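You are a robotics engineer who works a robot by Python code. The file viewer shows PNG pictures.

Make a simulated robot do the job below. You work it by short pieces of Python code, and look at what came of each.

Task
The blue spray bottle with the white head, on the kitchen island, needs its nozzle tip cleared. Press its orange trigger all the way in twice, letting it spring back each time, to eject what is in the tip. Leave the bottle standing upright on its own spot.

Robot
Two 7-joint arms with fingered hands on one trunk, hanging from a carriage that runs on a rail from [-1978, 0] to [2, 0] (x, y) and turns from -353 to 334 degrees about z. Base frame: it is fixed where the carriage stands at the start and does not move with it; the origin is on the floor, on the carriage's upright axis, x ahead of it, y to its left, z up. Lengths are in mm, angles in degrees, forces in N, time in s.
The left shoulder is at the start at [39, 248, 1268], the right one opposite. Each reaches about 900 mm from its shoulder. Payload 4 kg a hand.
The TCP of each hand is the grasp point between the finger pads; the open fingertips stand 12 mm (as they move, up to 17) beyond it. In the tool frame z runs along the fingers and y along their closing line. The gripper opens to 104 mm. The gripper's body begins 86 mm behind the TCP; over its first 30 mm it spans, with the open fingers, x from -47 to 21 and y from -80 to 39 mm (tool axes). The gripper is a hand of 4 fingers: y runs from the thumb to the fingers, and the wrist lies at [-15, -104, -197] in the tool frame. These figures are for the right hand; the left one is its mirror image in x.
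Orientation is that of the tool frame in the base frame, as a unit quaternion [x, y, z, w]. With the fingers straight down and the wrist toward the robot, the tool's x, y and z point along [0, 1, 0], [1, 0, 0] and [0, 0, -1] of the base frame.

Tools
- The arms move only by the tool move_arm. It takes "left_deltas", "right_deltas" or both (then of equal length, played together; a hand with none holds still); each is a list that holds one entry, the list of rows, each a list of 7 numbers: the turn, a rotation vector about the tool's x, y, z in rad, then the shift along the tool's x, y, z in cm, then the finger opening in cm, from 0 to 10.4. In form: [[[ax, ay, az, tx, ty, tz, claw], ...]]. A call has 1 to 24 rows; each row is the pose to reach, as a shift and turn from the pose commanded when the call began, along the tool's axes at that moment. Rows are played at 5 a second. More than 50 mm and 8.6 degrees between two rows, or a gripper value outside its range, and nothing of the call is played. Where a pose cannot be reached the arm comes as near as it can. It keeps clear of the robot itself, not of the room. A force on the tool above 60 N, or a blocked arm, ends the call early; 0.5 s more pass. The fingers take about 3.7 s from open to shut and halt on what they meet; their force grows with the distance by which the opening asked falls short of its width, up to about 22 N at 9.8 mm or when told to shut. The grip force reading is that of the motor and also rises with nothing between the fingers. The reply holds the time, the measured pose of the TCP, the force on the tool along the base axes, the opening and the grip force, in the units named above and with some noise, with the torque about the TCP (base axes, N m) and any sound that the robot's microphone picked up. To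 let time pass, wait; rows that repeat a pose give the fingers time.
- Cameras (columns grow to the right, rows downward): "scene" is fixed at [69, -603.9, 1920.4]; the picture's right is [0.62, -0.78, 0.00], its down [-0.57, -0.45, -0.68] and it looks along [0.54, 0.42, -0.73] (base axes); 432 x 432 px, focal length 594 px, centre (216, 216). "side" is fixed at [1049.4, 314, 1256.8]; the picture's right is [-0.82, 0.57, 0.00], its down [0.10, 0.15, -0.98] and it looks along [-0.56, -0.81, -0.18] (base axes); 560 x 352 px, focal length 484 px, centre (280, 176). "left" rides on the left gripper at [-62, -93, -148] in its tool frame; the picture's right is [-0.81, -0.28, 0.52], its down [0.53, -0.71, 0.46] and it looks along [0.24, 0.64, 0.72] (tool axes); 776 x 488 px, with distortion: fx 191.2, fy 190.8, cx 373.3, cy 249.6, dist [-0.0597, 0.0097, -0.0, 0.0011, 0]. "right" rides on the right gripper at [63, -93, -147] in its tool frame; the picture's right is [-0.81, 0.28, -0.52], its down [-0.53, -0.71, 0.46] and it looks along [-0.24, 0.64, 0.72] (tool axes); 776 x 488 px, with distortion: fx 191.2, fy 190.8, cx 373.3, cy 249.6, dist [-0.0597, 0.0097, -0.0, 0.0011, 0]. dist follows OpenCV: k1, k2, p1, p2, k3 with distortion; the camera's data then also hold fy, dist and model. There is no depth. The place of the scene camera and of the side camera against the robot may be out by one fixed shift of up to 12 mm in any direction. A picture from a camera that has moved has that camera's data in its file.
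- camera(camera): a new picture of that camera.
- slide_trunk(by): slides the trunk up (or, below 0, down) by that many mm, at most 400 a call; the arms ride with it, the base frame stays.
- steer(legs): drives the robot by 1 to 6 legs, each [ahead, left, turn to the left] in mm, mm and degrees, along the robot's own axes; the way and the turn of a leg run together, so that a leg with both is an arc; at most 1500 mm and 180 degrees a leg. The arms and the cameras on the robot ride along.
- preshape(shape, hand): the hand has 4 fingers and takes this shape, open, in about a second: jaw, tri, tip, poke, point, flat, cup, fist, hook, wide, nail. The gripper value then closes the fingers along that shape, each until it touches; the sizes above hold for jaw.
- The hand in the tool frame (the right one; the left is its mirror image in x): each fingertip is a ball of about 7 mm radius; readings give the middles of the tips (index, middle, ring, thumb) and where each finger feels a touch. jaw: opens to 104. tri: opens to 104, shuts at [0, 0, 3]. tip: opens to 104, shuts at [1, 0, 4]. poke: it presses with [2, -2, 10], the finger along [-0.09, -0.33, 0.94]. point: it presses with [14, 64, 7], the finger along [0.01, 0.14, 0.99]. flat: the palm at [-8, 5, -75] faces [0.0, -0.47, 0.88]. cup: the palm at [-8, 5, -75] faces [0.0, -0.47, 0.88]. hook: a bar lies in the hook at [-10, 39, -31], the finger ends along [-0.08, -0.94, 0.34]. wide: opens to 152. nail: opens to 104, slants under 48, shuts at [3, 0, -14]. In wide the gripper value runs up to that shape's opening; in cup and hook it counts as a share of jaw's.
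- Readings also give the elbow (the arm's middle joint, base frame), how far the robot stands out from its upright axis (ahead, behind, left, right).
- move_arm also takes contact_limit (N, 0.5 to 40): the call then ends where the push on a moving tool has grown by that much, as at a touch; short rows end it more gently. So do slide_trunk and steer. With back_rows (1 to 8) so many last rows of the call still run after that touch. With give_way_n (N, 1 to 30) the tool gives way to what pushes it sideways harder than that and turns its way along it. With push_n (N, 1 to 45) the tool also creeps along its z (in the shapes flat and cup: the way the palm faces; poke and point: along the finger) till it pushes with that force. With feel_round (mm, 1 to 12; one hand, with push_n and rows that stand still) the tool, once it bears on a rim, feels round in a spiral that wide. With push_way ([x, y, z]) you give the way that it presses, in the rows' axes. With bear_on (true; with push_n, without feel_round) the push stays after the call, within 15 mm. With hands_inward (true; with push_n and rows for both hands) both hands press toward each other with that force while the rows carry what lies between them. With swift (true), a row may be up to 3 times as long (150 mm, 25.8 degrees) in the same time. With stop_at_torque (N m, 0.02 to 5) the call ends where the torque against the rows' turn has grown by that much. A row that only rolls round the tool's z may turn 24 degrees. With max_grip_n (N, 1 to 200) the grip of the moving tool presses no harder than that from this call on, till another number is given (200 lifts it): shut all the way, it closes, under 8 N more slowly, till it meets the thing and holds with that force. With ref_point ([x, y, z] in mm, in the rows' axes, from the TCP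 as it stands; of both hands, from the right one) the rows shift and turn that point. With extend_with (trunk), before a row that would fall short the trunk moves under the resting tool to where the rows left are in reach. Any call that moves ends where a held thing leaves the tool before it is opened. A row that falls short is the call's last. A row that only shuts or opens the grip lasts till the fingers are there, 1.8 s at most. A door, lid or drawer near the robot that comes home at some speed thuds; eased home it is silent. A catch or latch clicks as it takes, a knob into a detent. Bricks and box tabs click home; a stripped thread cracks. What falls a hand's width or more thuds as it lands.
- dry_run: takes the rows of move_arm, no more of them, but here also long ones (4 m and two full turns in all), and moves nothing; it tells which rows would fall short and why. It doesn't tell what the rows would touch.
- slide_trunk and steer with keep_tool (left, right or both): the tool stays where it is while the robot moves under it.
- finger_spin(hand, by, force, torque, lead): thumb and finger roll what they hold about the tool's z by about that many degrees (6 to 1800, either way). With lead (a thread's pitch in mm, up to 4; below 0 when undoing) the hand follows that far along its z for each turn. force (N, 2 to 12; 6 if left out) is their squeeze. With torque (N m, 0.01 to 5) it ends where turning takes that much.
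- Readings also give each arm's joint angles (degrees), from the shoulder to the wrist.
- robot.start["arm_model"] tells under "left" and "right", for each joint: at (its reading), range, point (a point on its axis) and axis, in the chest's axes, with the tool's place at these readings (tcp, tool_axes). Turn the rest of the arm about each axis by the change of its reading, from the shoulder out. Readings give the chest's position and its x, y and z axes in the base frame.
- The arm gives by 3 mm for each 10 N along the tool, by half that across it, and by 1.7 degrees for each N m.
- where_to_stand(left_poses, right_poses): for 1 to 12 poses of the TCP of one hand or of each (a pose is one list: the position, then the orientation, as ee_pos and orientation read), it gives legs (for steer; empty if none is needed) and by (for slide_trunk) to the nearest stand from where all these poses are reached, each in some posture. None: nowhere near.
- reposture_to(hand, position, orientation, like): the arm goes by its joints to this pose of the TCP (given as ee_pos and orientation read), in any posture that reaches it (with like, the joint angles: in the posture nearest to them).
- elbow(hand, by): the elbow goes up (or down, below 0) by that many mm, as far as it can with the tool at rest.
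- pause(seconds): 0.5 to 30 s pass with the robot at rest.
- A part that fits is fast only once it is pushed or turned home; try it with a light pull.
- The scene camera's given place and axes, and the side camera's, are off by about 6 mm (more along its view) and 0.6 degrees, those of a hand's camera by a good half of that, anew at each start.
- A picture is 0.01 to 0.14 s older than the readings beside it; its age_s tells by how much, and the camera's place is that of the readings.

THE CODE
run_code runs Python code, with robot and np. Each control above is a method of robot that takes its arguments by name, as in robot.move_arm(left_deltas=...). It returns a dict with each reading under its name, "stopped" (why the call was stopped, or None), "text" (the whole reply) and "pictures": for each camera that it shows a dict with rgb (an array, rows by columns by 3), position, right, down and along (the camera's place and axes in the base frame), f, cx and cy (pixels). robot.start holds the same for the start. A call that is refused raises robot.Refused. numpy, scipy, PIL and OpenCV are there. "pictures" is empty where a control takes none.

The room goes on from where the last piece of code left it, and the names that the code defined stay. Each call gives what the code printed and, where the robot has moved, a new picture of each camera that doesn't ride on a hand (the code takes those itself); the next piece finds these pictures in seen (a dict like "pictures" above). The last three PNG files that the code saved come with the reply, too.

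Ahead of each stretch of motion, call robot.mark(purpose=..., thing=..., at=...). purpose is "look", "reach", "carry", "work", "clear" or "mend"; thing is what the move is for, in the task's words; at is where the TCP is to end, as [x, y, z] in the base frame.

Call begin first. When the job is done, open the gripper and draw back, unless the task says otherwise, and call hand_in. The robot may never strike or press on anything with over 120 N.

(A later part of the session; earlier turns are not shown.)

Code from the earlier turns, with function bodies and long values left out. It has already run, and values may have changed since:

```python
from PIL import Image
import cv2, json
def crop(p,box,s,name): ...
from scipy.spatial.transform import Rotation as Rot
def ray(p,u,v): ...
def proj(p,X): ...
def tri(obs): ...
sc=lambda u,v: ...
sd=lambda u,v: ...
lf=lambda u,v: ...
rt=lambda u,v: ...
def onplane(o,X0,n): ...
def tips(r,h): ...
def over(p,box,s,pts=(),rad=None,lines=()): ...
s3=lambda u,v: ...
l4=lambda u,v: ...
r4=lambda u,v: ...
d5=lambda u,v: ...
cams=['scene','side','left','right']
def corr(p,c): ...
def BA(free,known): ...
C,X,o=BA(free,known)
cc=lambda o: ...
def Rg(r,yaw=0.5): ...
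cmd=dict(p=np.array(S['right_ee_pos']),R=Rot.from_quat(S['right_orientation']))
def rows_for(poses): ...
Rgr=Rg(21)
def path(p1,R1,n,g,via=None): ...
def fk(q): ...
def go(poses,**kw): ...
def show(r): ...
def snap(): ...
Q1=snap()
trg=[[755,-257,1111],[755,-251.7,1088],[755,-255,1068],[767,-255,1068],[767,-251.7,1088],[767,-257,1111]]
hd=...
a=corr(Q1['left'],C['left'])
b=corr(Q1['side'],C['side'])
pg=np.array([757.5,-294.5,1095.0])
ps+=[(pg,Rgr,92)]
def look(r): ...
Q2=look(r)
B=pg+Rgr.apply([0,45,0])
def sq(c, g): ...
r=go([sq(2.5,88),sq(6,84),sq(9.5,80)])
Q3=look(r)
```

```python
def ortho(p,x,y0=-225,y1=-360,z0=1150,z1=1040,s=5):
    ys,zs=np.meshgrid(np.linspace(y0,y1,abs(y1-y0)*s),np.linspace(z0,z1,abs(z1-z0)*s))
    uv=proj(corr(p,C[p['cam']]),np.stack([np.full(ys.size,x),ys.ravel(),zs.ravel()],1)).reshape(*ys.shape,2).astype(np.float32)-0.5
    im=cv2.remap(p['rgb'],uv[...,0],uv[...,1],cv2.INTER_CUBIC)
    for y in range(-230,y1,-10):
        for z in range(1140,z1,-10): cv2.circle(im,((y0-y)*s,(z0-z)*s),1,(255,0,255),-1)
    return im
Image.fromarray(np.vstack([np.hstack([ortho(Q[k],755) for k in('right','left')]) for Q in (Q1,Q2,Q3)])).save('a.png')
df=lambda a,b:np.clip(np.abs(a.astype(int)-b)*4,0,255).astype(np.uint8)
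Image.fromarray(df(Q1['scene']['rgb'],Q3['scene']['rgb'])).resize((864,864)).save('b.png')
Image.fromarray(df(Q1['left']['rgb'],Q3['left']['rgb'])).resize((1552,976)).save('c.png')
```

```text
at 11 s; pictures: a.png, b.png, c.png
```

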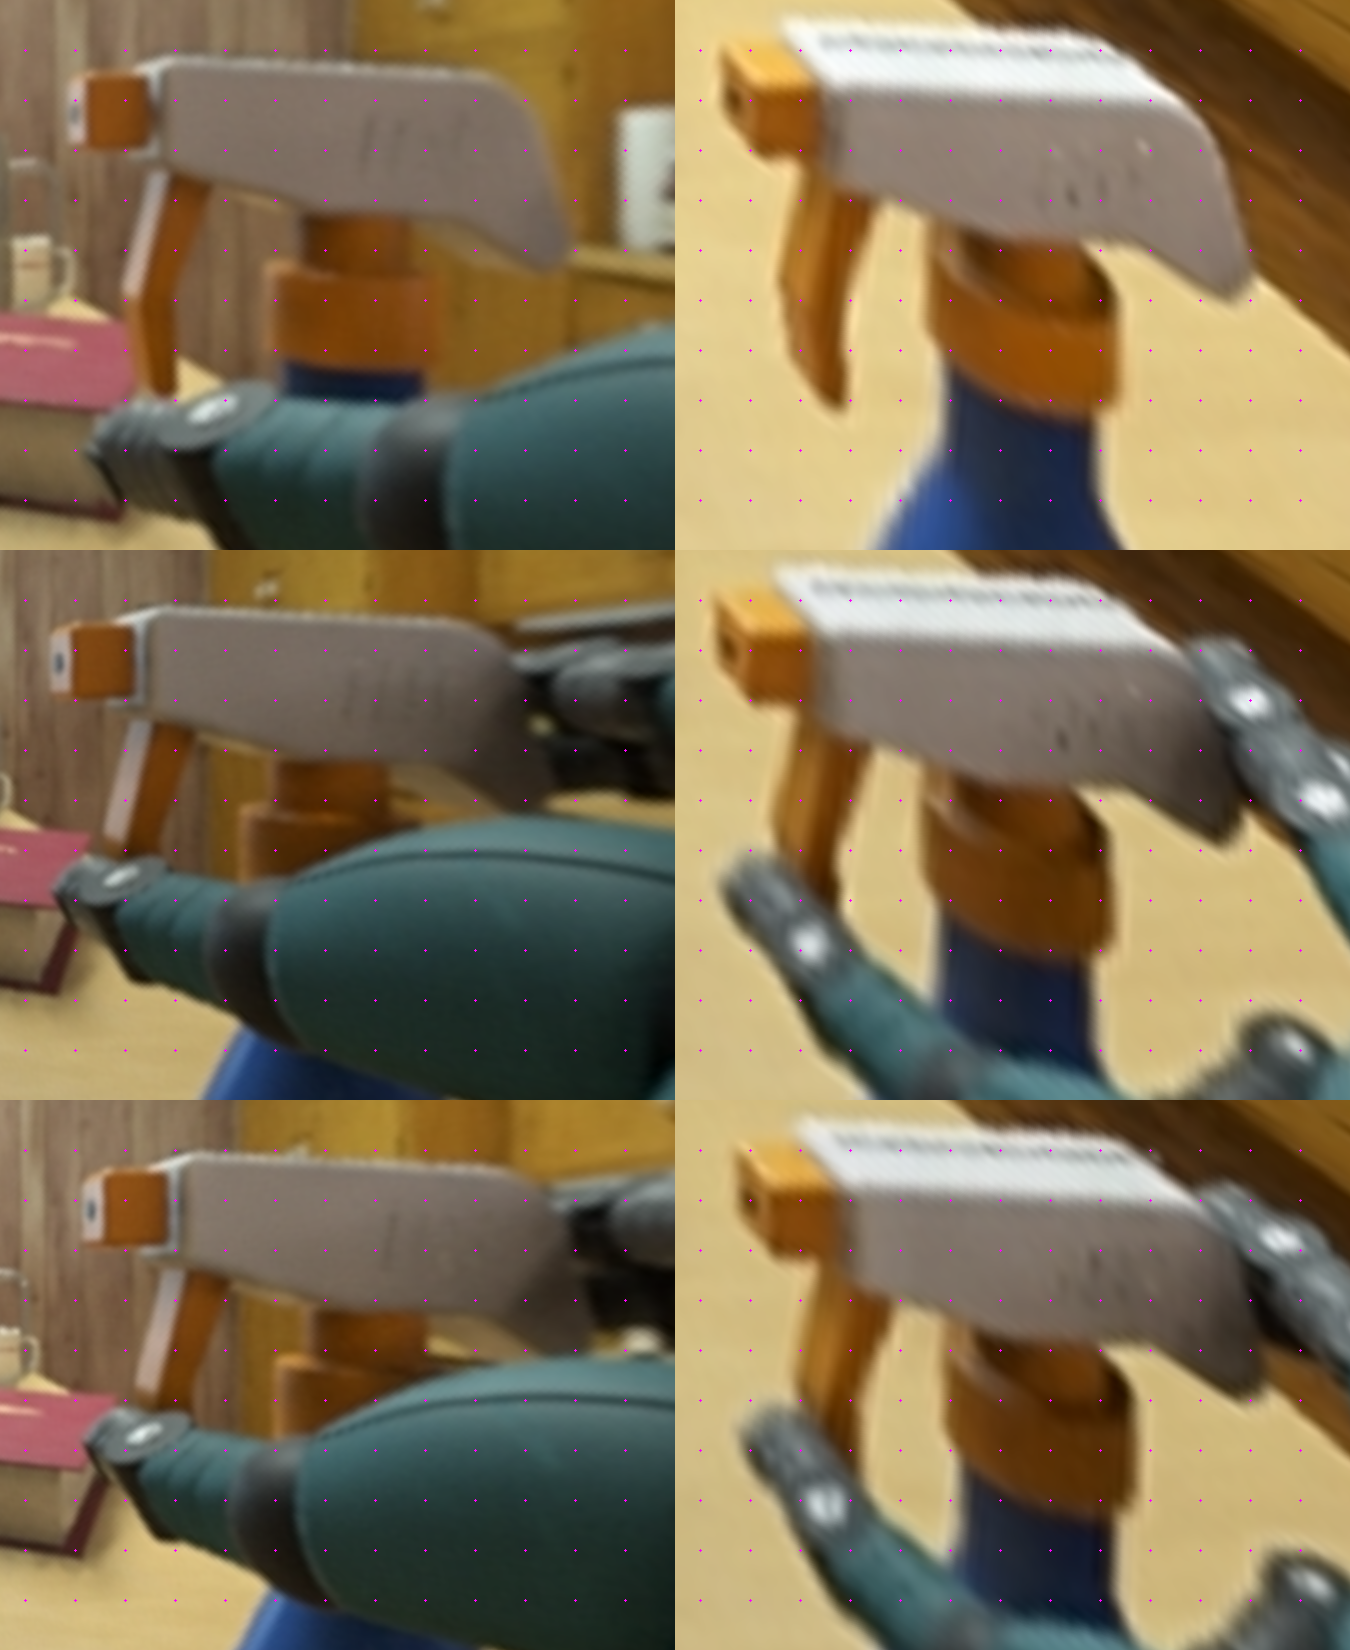

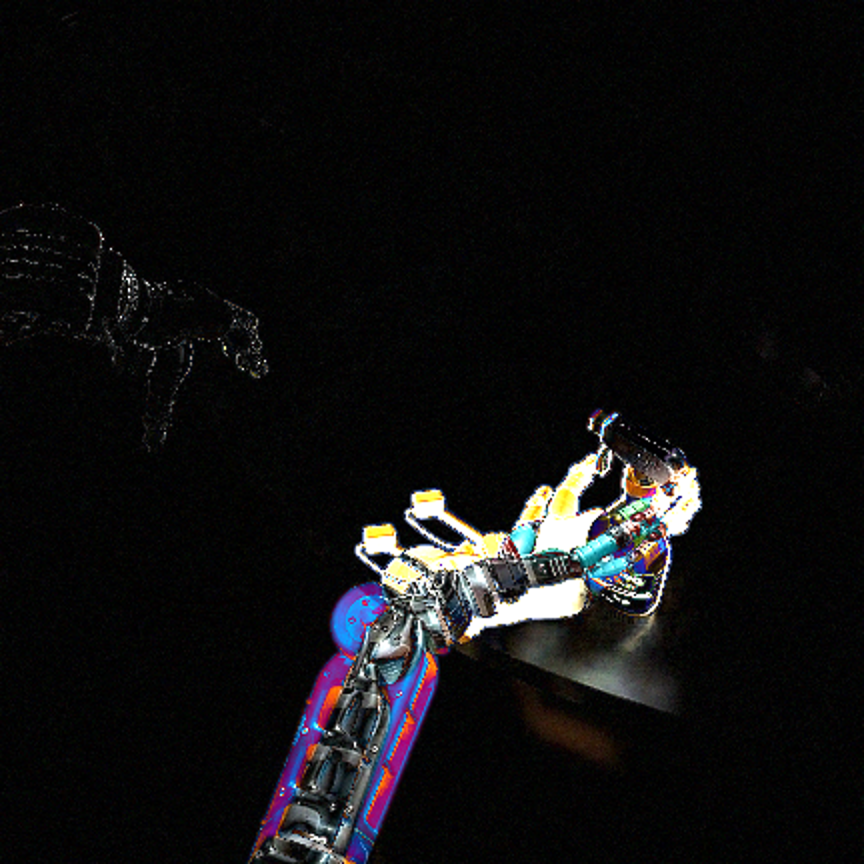

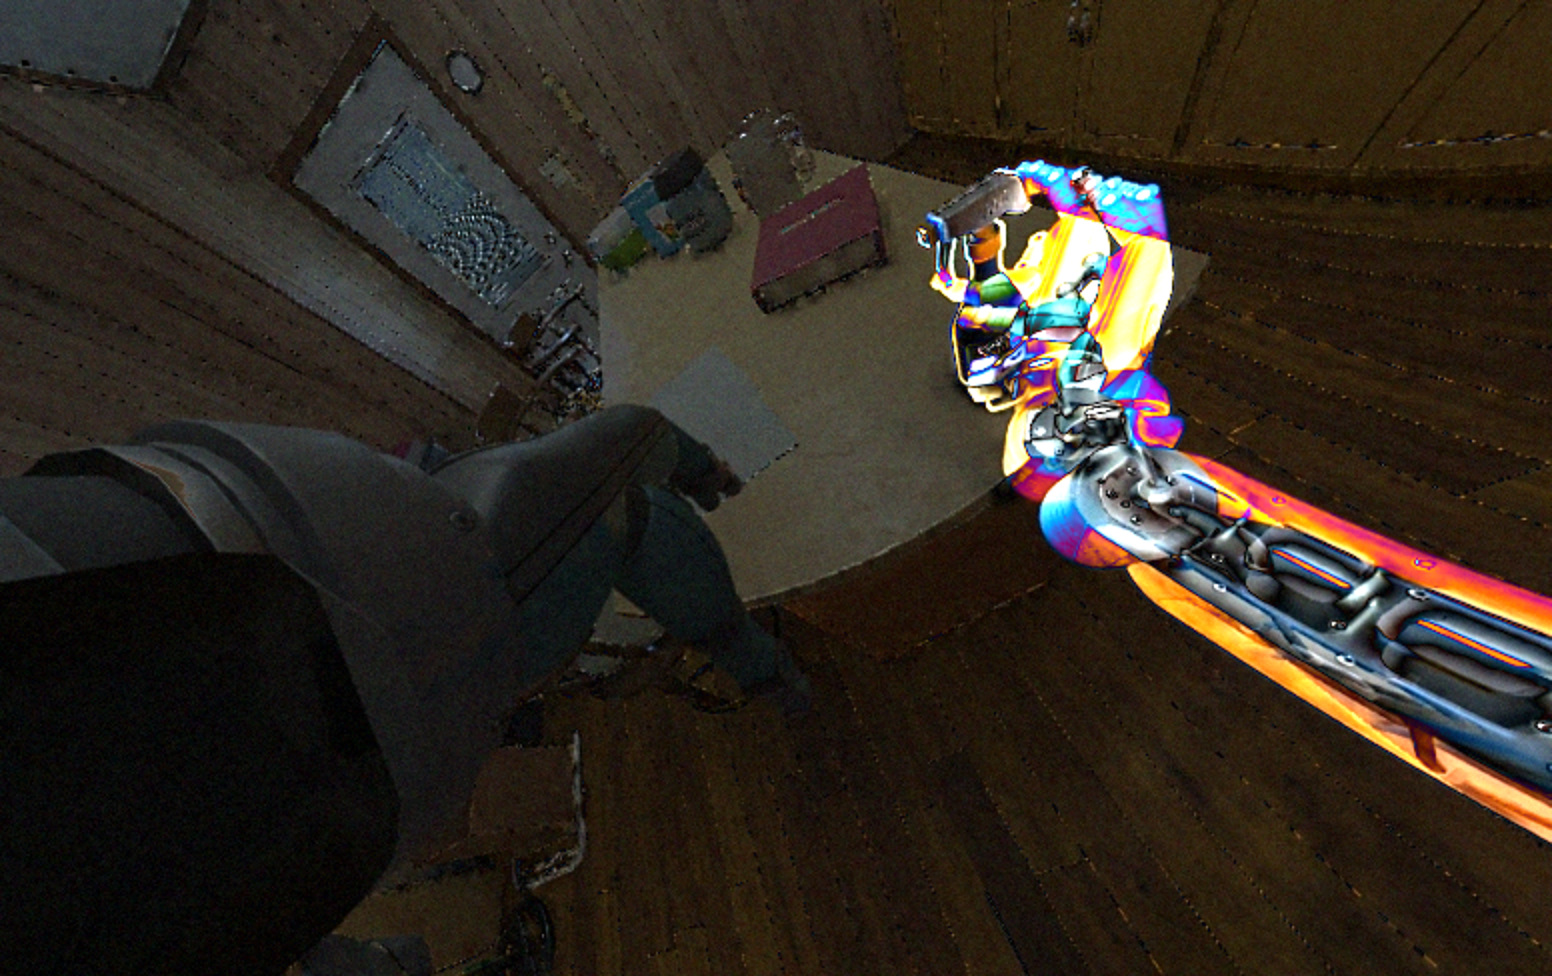

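```python
r=go([sq(9.5,76),sq(9.5,72),sq(9.5,68)]); show(r)
def look2(r):
    Q=look(r)
    Image.fromarray(np.vstack([np.hstack([ortho(q[k],755) for k in('right','left')]) for q in (Q1,Q)])).save('a.png')
    print(tips(r,'right')); return Q
Q4=look2(r)
```

```text
clock: 11.6
right_ee_pos: [756.3, -299.2, 1096.6]
right_orientation: [0.691, 0.15, 0.692, 0.144]
right_wrist_force: [0.7, -0.5, 0.2]
right_mean force: [0.27, -0.39, -0.14]
right_wrist_torque: [-0.14, -0.02, 0.02]
right_opening: 75.7
right_grip_force: 17.8
right_shape: tri
right_fingertips: [[8.9, 46.9, 5.1], [-8.8, 44.8, 3.8], [-24.6, -3.7, -66.2], [-3.5, -39.7, 3.9]]
right_touch: [[9.0, 44.0, 5.4], [-8.1, 39.9, 4.4], -, [-2.4, -34.8, 3.3]]
right_joint angles: [29.2, 11.8, -20.5, 76.6, -79.6, -49.6, 158.6]
right_elbow: [219.3, -302.6, 1004.4]
right joints allow a turn about the tool's z of: [190.0, -220.0]
trunk travel left (down, up): [-470.0, 293.0]
robot x, y, heading: [0.9, 2.4, 0.3]
stands out: [773.0, 94.0, 364.0, 374.0]
chest position: [-0.6, 0.9, 1268.4]
chest axes: [[1.0, 0.0, -0.0002], [0.0, 1.0, 0.0], [0.0002, 0.0, 1.0]]
heard: click
[[ 761.75 -338.38 1123.81]
 [ 760.49 -343.67 1106.78]
 [ 690.15 -306.4  1072.65]
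 [ 759.89 -264.32 1077.25]]
at 12 s; pictures: scene, side, b.png, c.png, a.png
```

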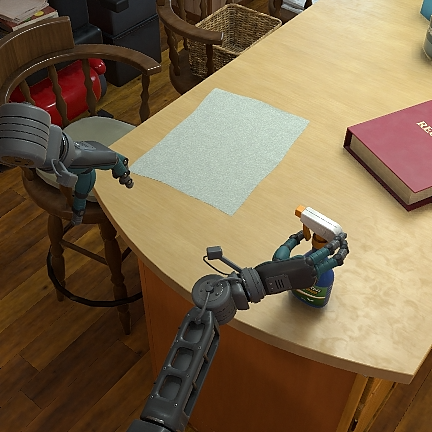

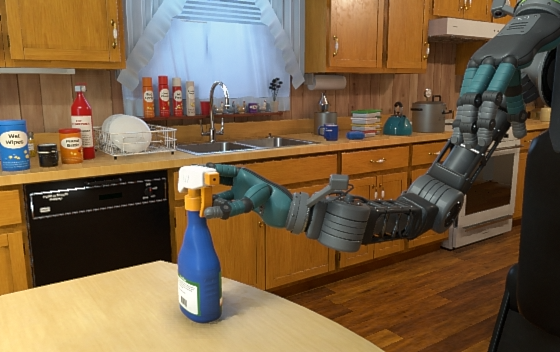

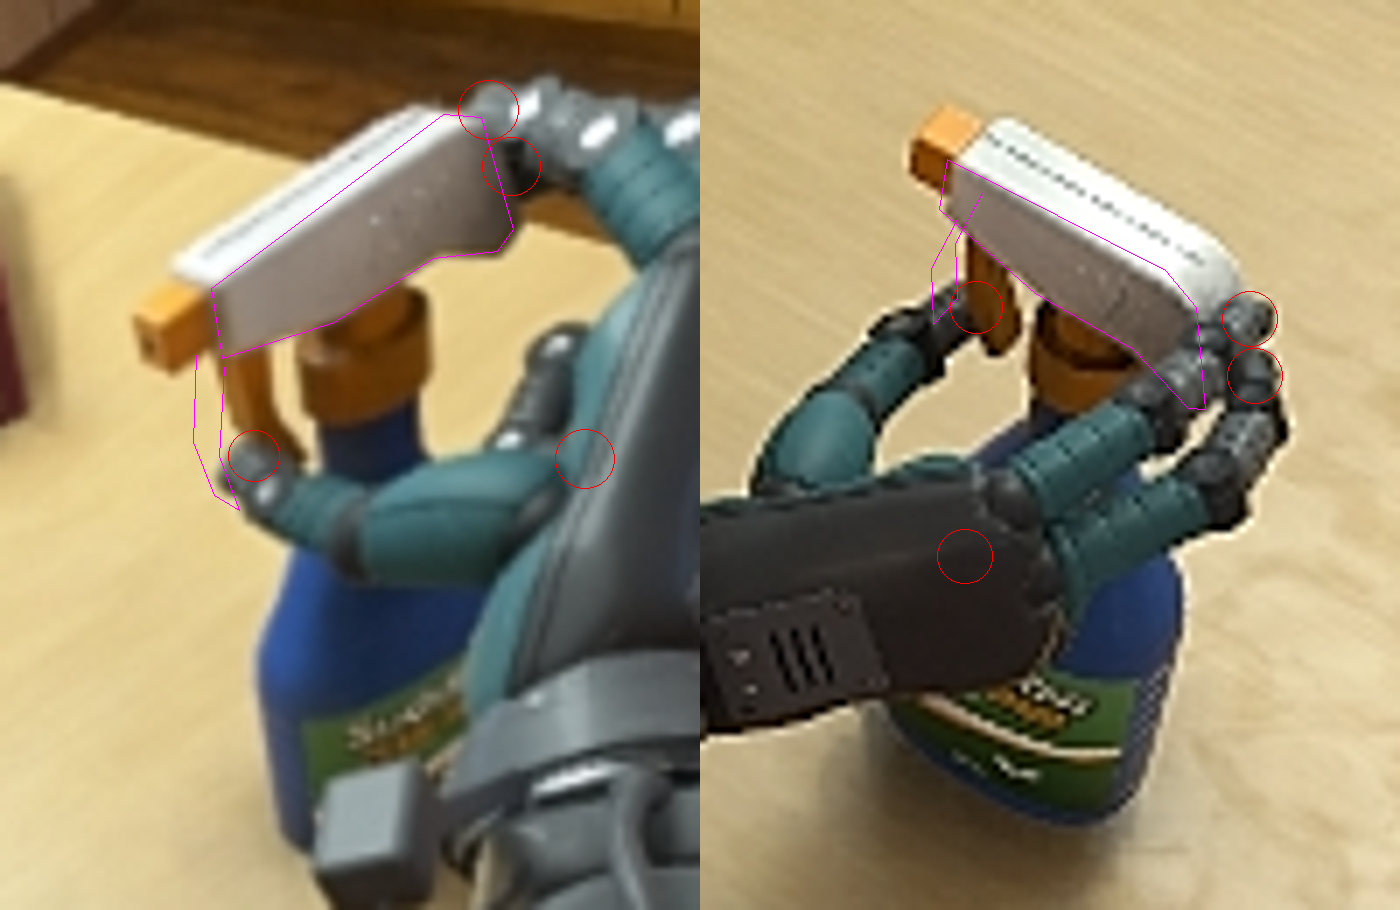

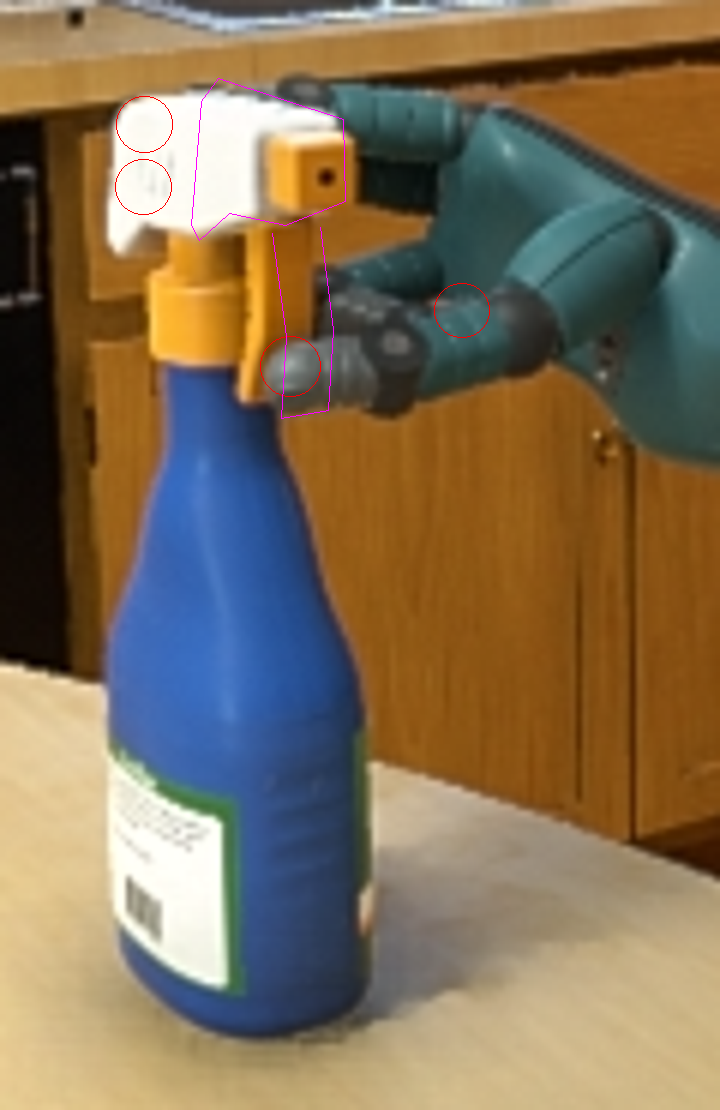

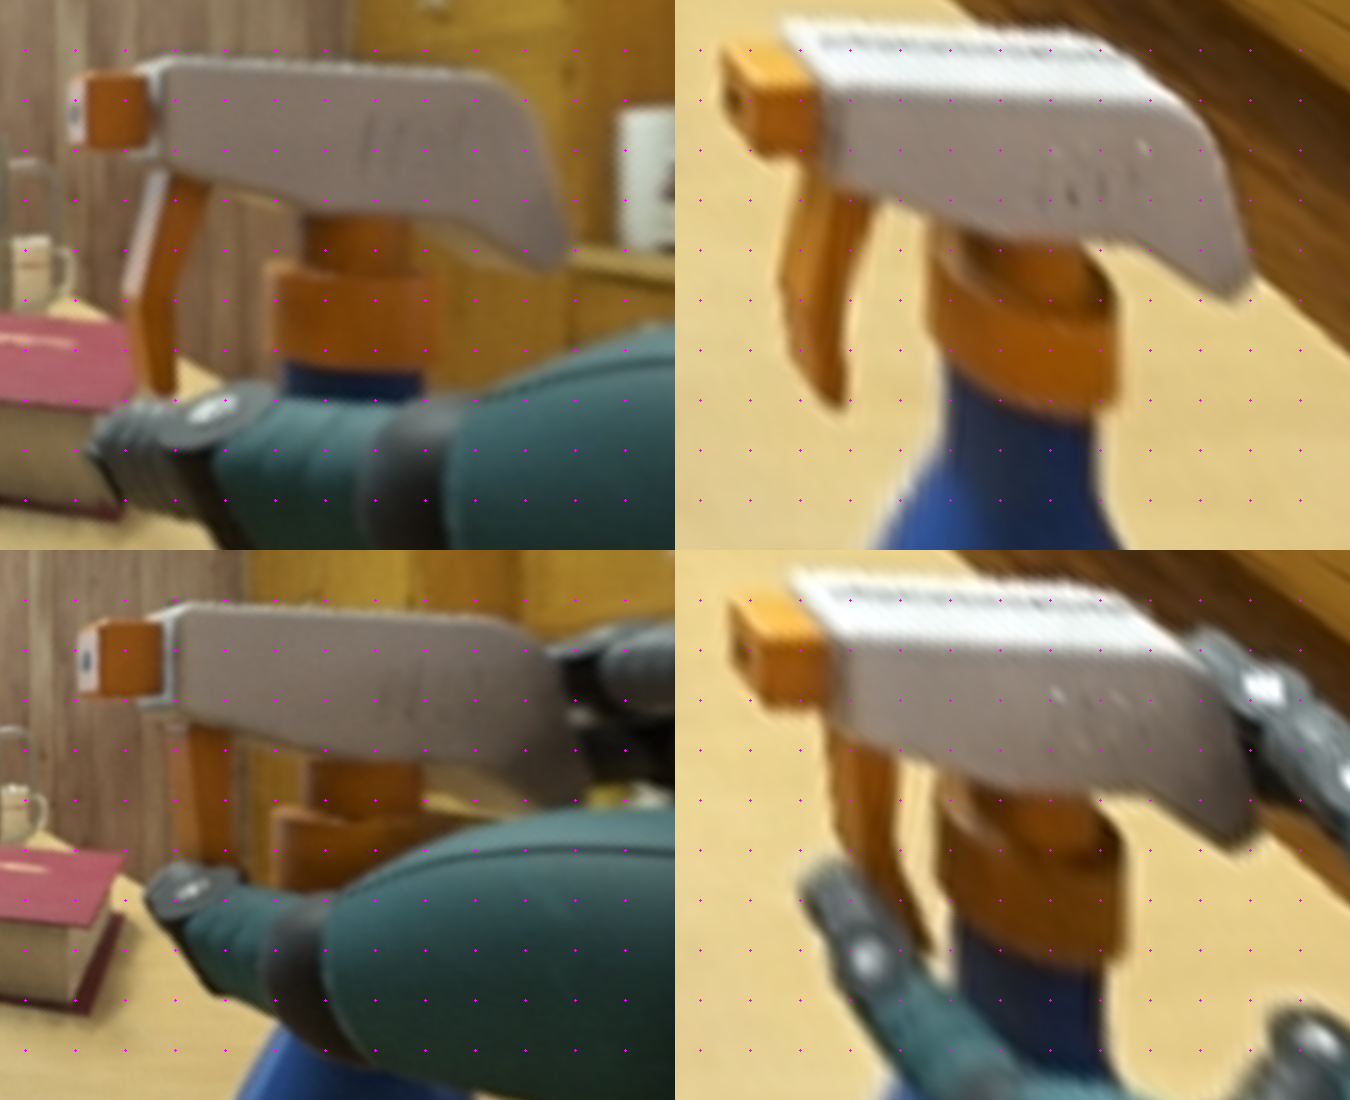

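```python
c=robot.camera(camera='right'); print(c['text']); print(c.keys())
Q5=snap()
Image.fromarray(df(Q3['scene']['rgb'],Q5['scene']['rgb'])).resize((864,864)).save('b.png')
Image.fromarray(np.vstack([df(Q3['side']['rgb'],Q4['side']['rgb']),df(Q4['side']['rgb'],Q5['side']['rgb'])])).resize((1120,1408)).save('c.png')
Image.fromarray(np.vstack([np.hstack([ortho(q[k],755) for k in('right','left')]) for q in (Q4,Q5)])).save('a.png')
```

```text
taken
dict_keys(['stopped', 'text', 'taken', 'pictures'])
at 12 s; pictures: b.png, c.png, a.png
```

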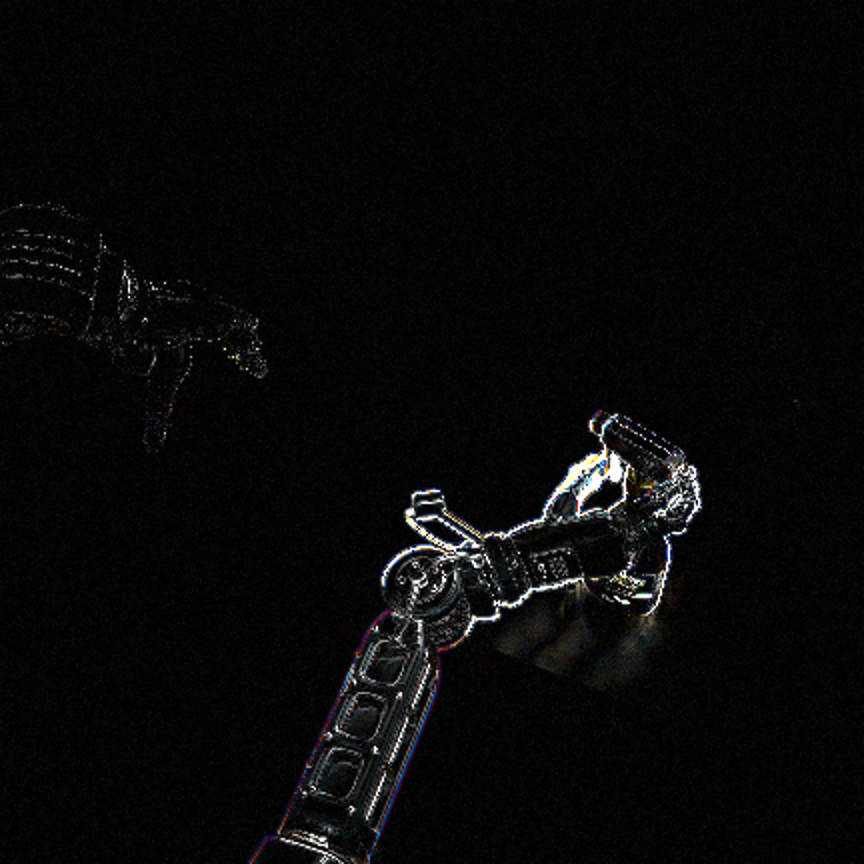

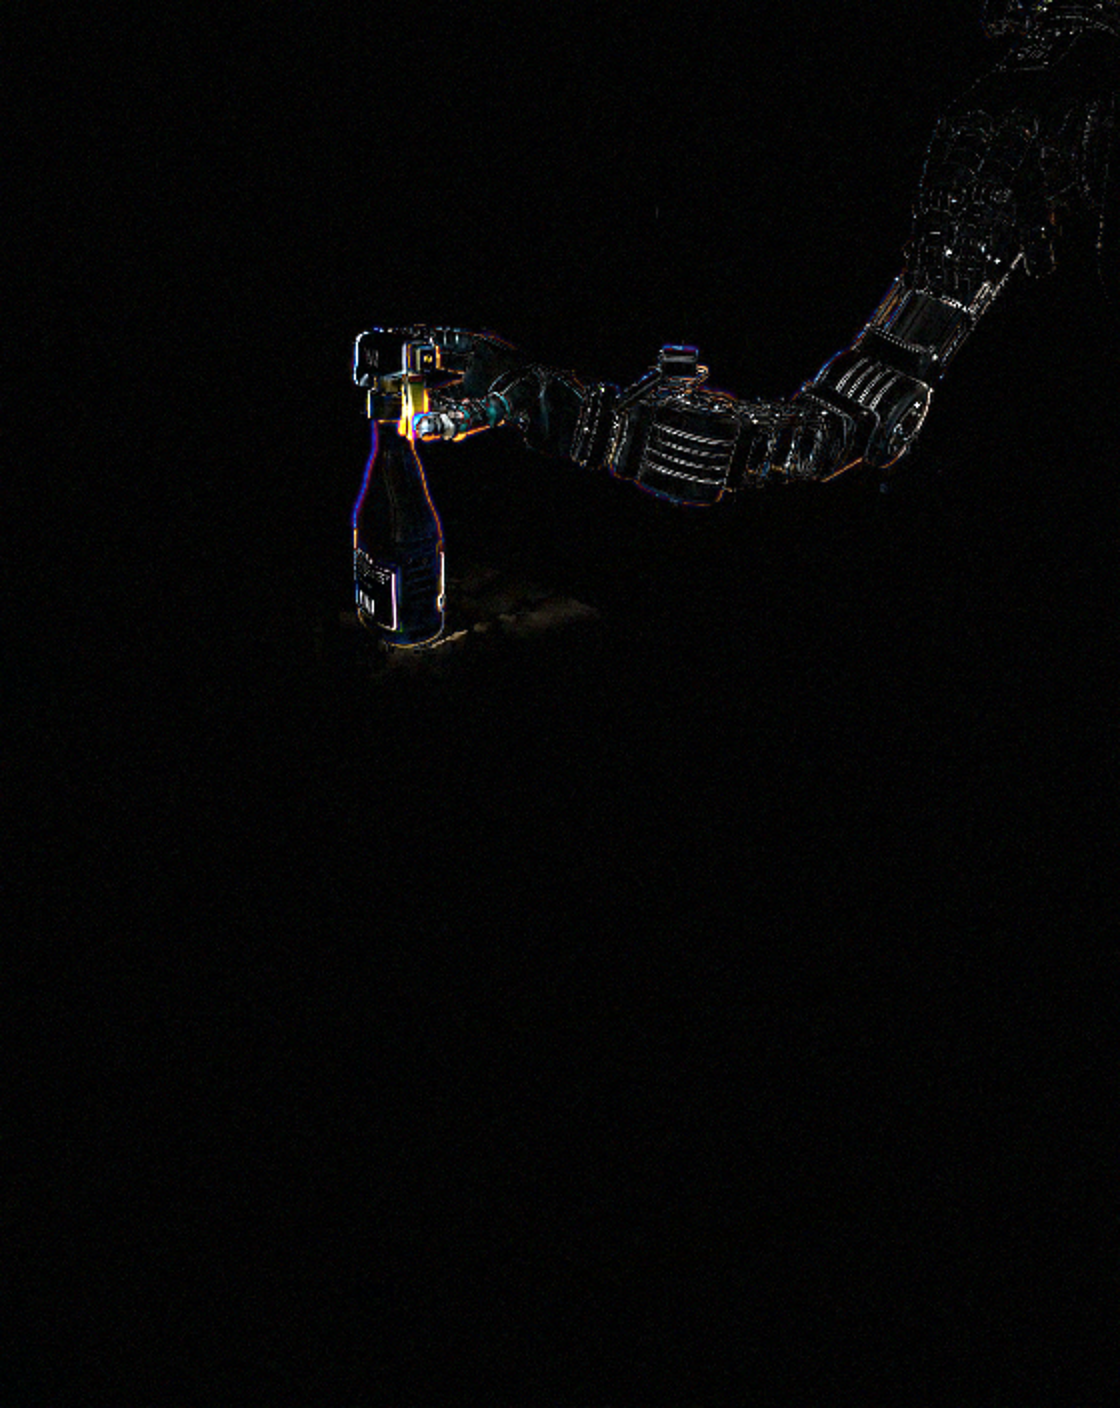

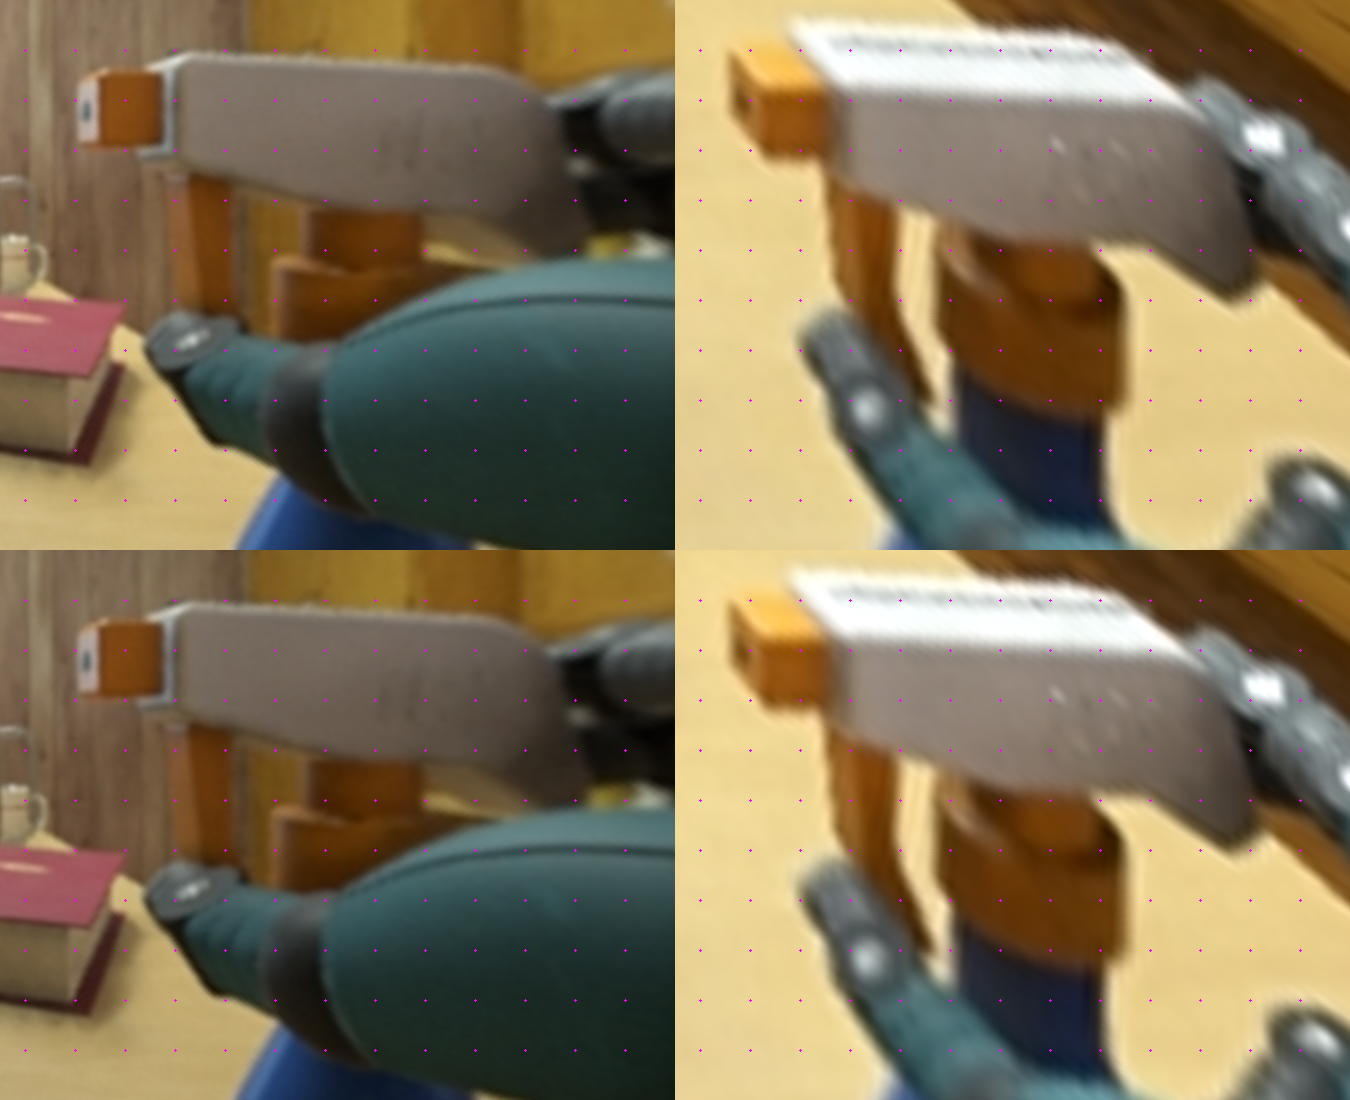

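```python
r=go([sq(9.5,62),sq(9.5,57)]); show(r)
Q6=look2(r)
Image.fromarray(np.vstack([np.hstack([ortho(q[k],755) for k in('right','left')]) for q in (Q5,Q6)])).save('a.png')
```

```text
clock: 12.2
right_ee_pos: [756.4, -299.1, 1096.6]
right_orientation: [0.69, 0.152, 0.693, 0.144]
right_wrist_force: [-1.2, 0.8, 1.0]
right_mean force: [-0.32, -0.69, 0.09]
right_wrist_torque: [-0.22, 0.06, -0.02]
right_opening: 74.2
right_grip_force: 22.0
right_shape: tri
right_fingertips: [[8.1, 46.1, 3.7], [-8.4, 44.3, 4.2], [-24.6, -3.7, -66.2], [-1.9, -40.8, 3.9]]
right_touch: [[10.0, 41.7, 4.9], [-8.7, 39.2, 3.9], -, [-0.9, -35.6, 3.1]]
right_joint angles: [29.2, 11.9, -20.5, 76.5, -79.7, -49.6, 158.6]
right_elbow: [219.3, -302.6, 1004.4]
right joints allow a turn about the tool's z of: [190.0, -220.0]
trunk travel left (down, up): [-470.0, 293.0]
robot x, y, heading: [0.9, 2.4, 0.3]
stands out: [773.0, 94.0, 364.0, 375.0]
chest position: [-0.6, 0.9, 1268.4]
chest axes: [[1.0, 0.0, -0.0002], [0.0, 1.0, 0.0], [0.0002, 0.0, 1.0]]
[[ 760.52 -337.8  1122.87]
 [ 761.11 -342.9  1107.08]
 [ 690.33 -306.58 1072.52]
 [ 759.9  -262.61 1078.17]]
at 12 s; pictures: scene, side, b.png, c.png, a.png
```

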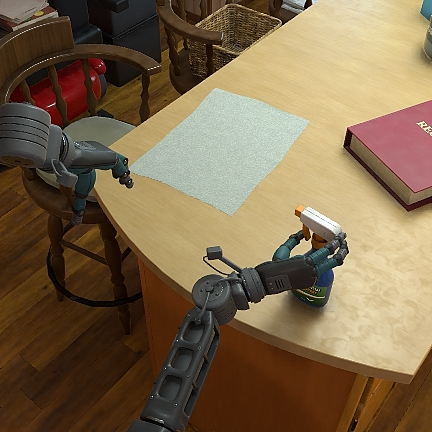

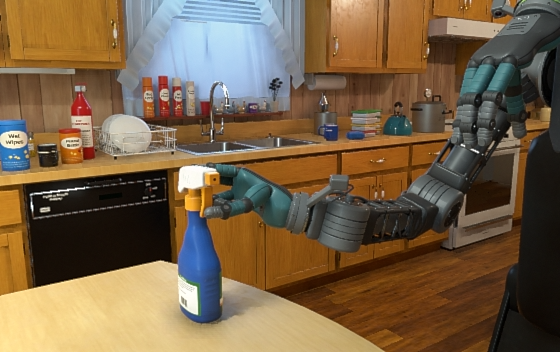

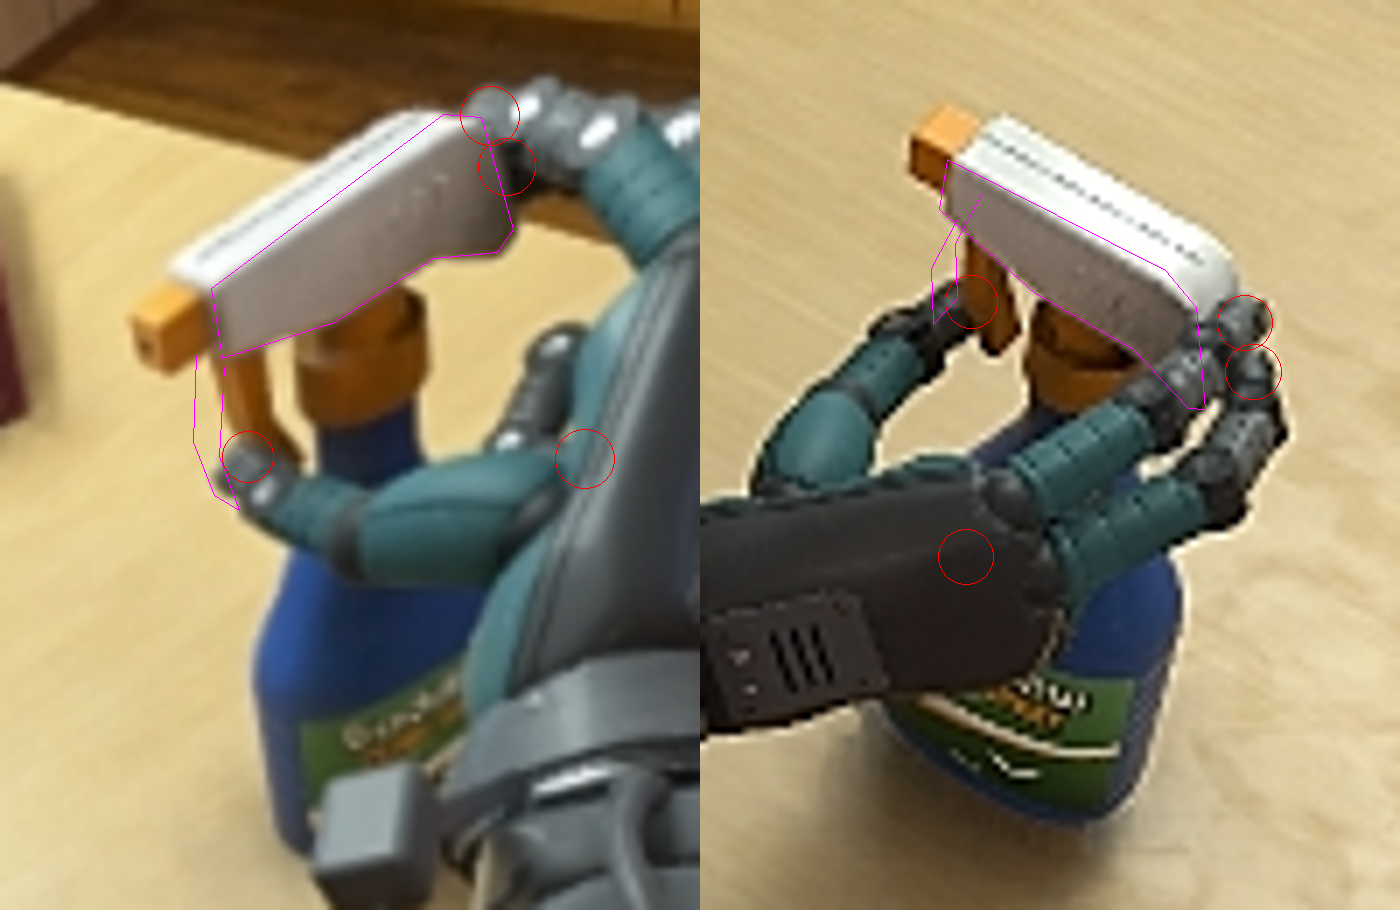

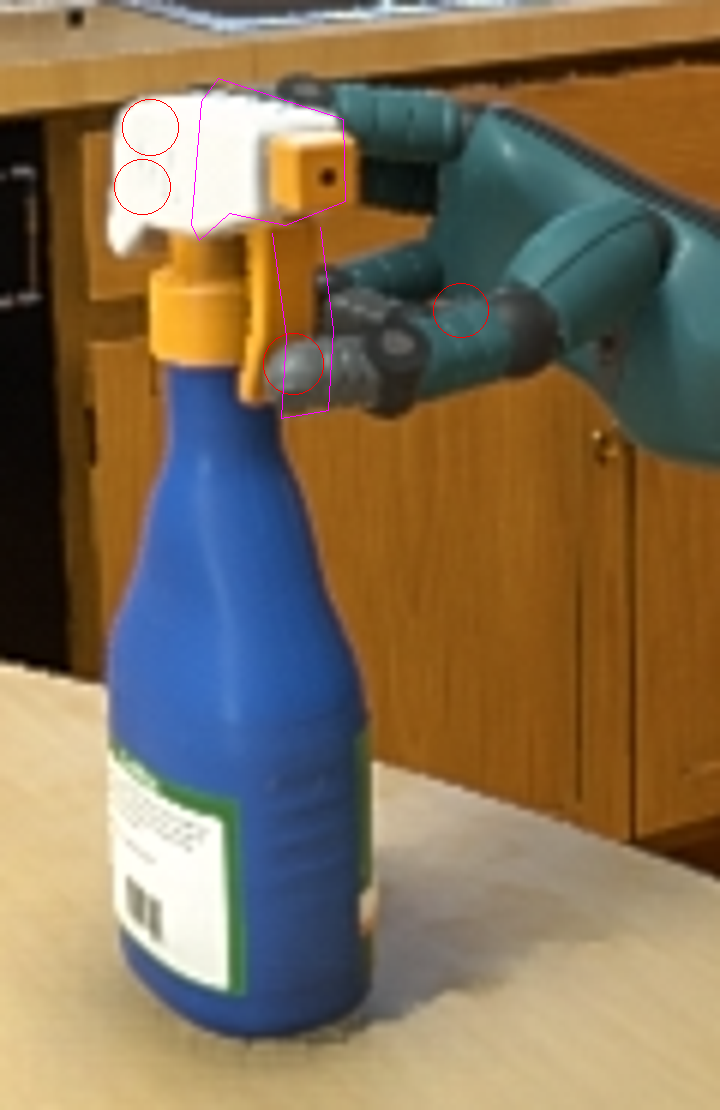

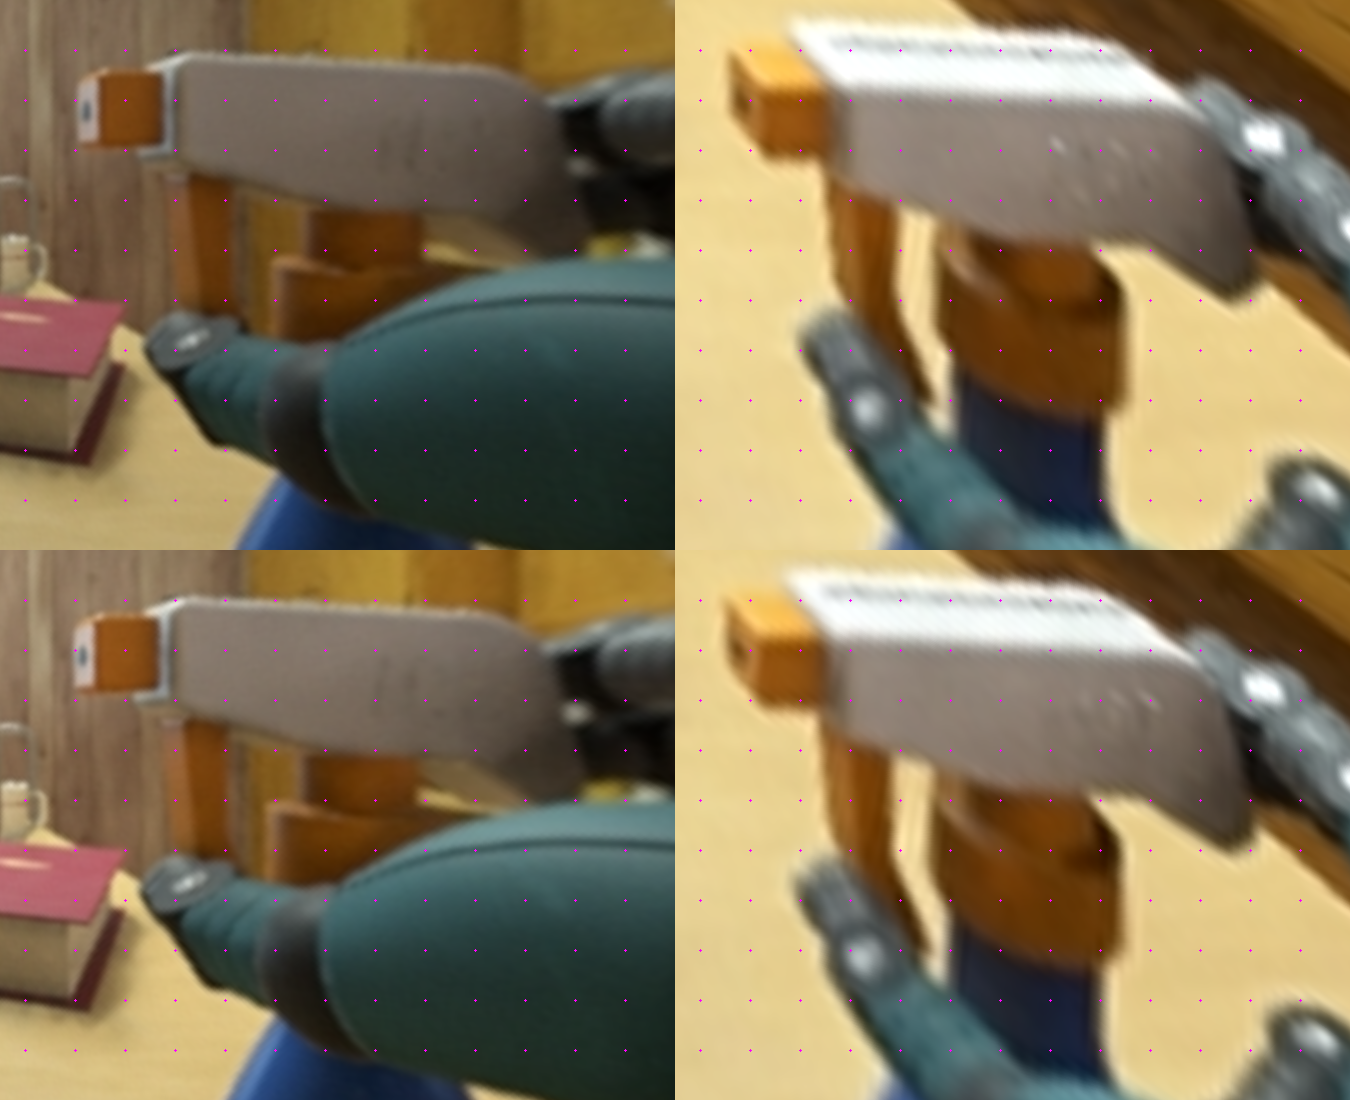

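```python
robot.mark(purpose='work',thing='orange trigger (let it spring back)',at=sq(2,0)[0].tolist())
r=go([sq(9.5,72),sq(8,79),sq(6,85),sq(4,90),sq(2,95)]); show(r)
Q7=look2(r)
```

```text
clock: 14.5
right_ee_pos: [754.9, -294.3, 1095.8]
right_orientation: [0.692, 0.138, 0.697, 0.128]
right_wrist_force: [0.1, 0.3, -0.6]
right_wrist_torque: [0.01, 0.0, -0.04]
right_opening: 96.7
right_grip_force: 0.0
right_shape: tri
right_fingertips: [[9.0, 57.4, 3.0], [-8.3, 55.0, 3.3], [-24.7, -7.1, -55.5], [-0.4, -56.1, 3.7]]
right_touch: [[9.1, 48.0, -6.7], -, -, -]
right_joint angles: [29.1, 10.7, -20.1, 76.8, -78.7, -50.0, 158.8]
right_elbow: [221.3, -299.2, 1002.3]
right joints allow a turn about the tool's z of: [180.0, -220.0]
trunk travel left (down, up): [-470.0, 293.0]
robot x, y, heading: [0.9, 2.4, 0.3]
stands out: [772.0, 94.0, 364.0, 372.0]
chest position: [-0.4, 0.9, 1268.4]
chest axes: [[1.0, 0.0, 0.0], [0.0, 1.0, 0.0], [0.0, 0.0, 1.0]]
[[ 758.53 -344.26 1125.38]
 [ 758.97 -348.42 1108.42]
 [ 699.55 -297.67 1069.99]
 [ 757.9  -242.27 1074.72]]
at 14 s; pictures: scene, side, b.png, c.png, a.png
```

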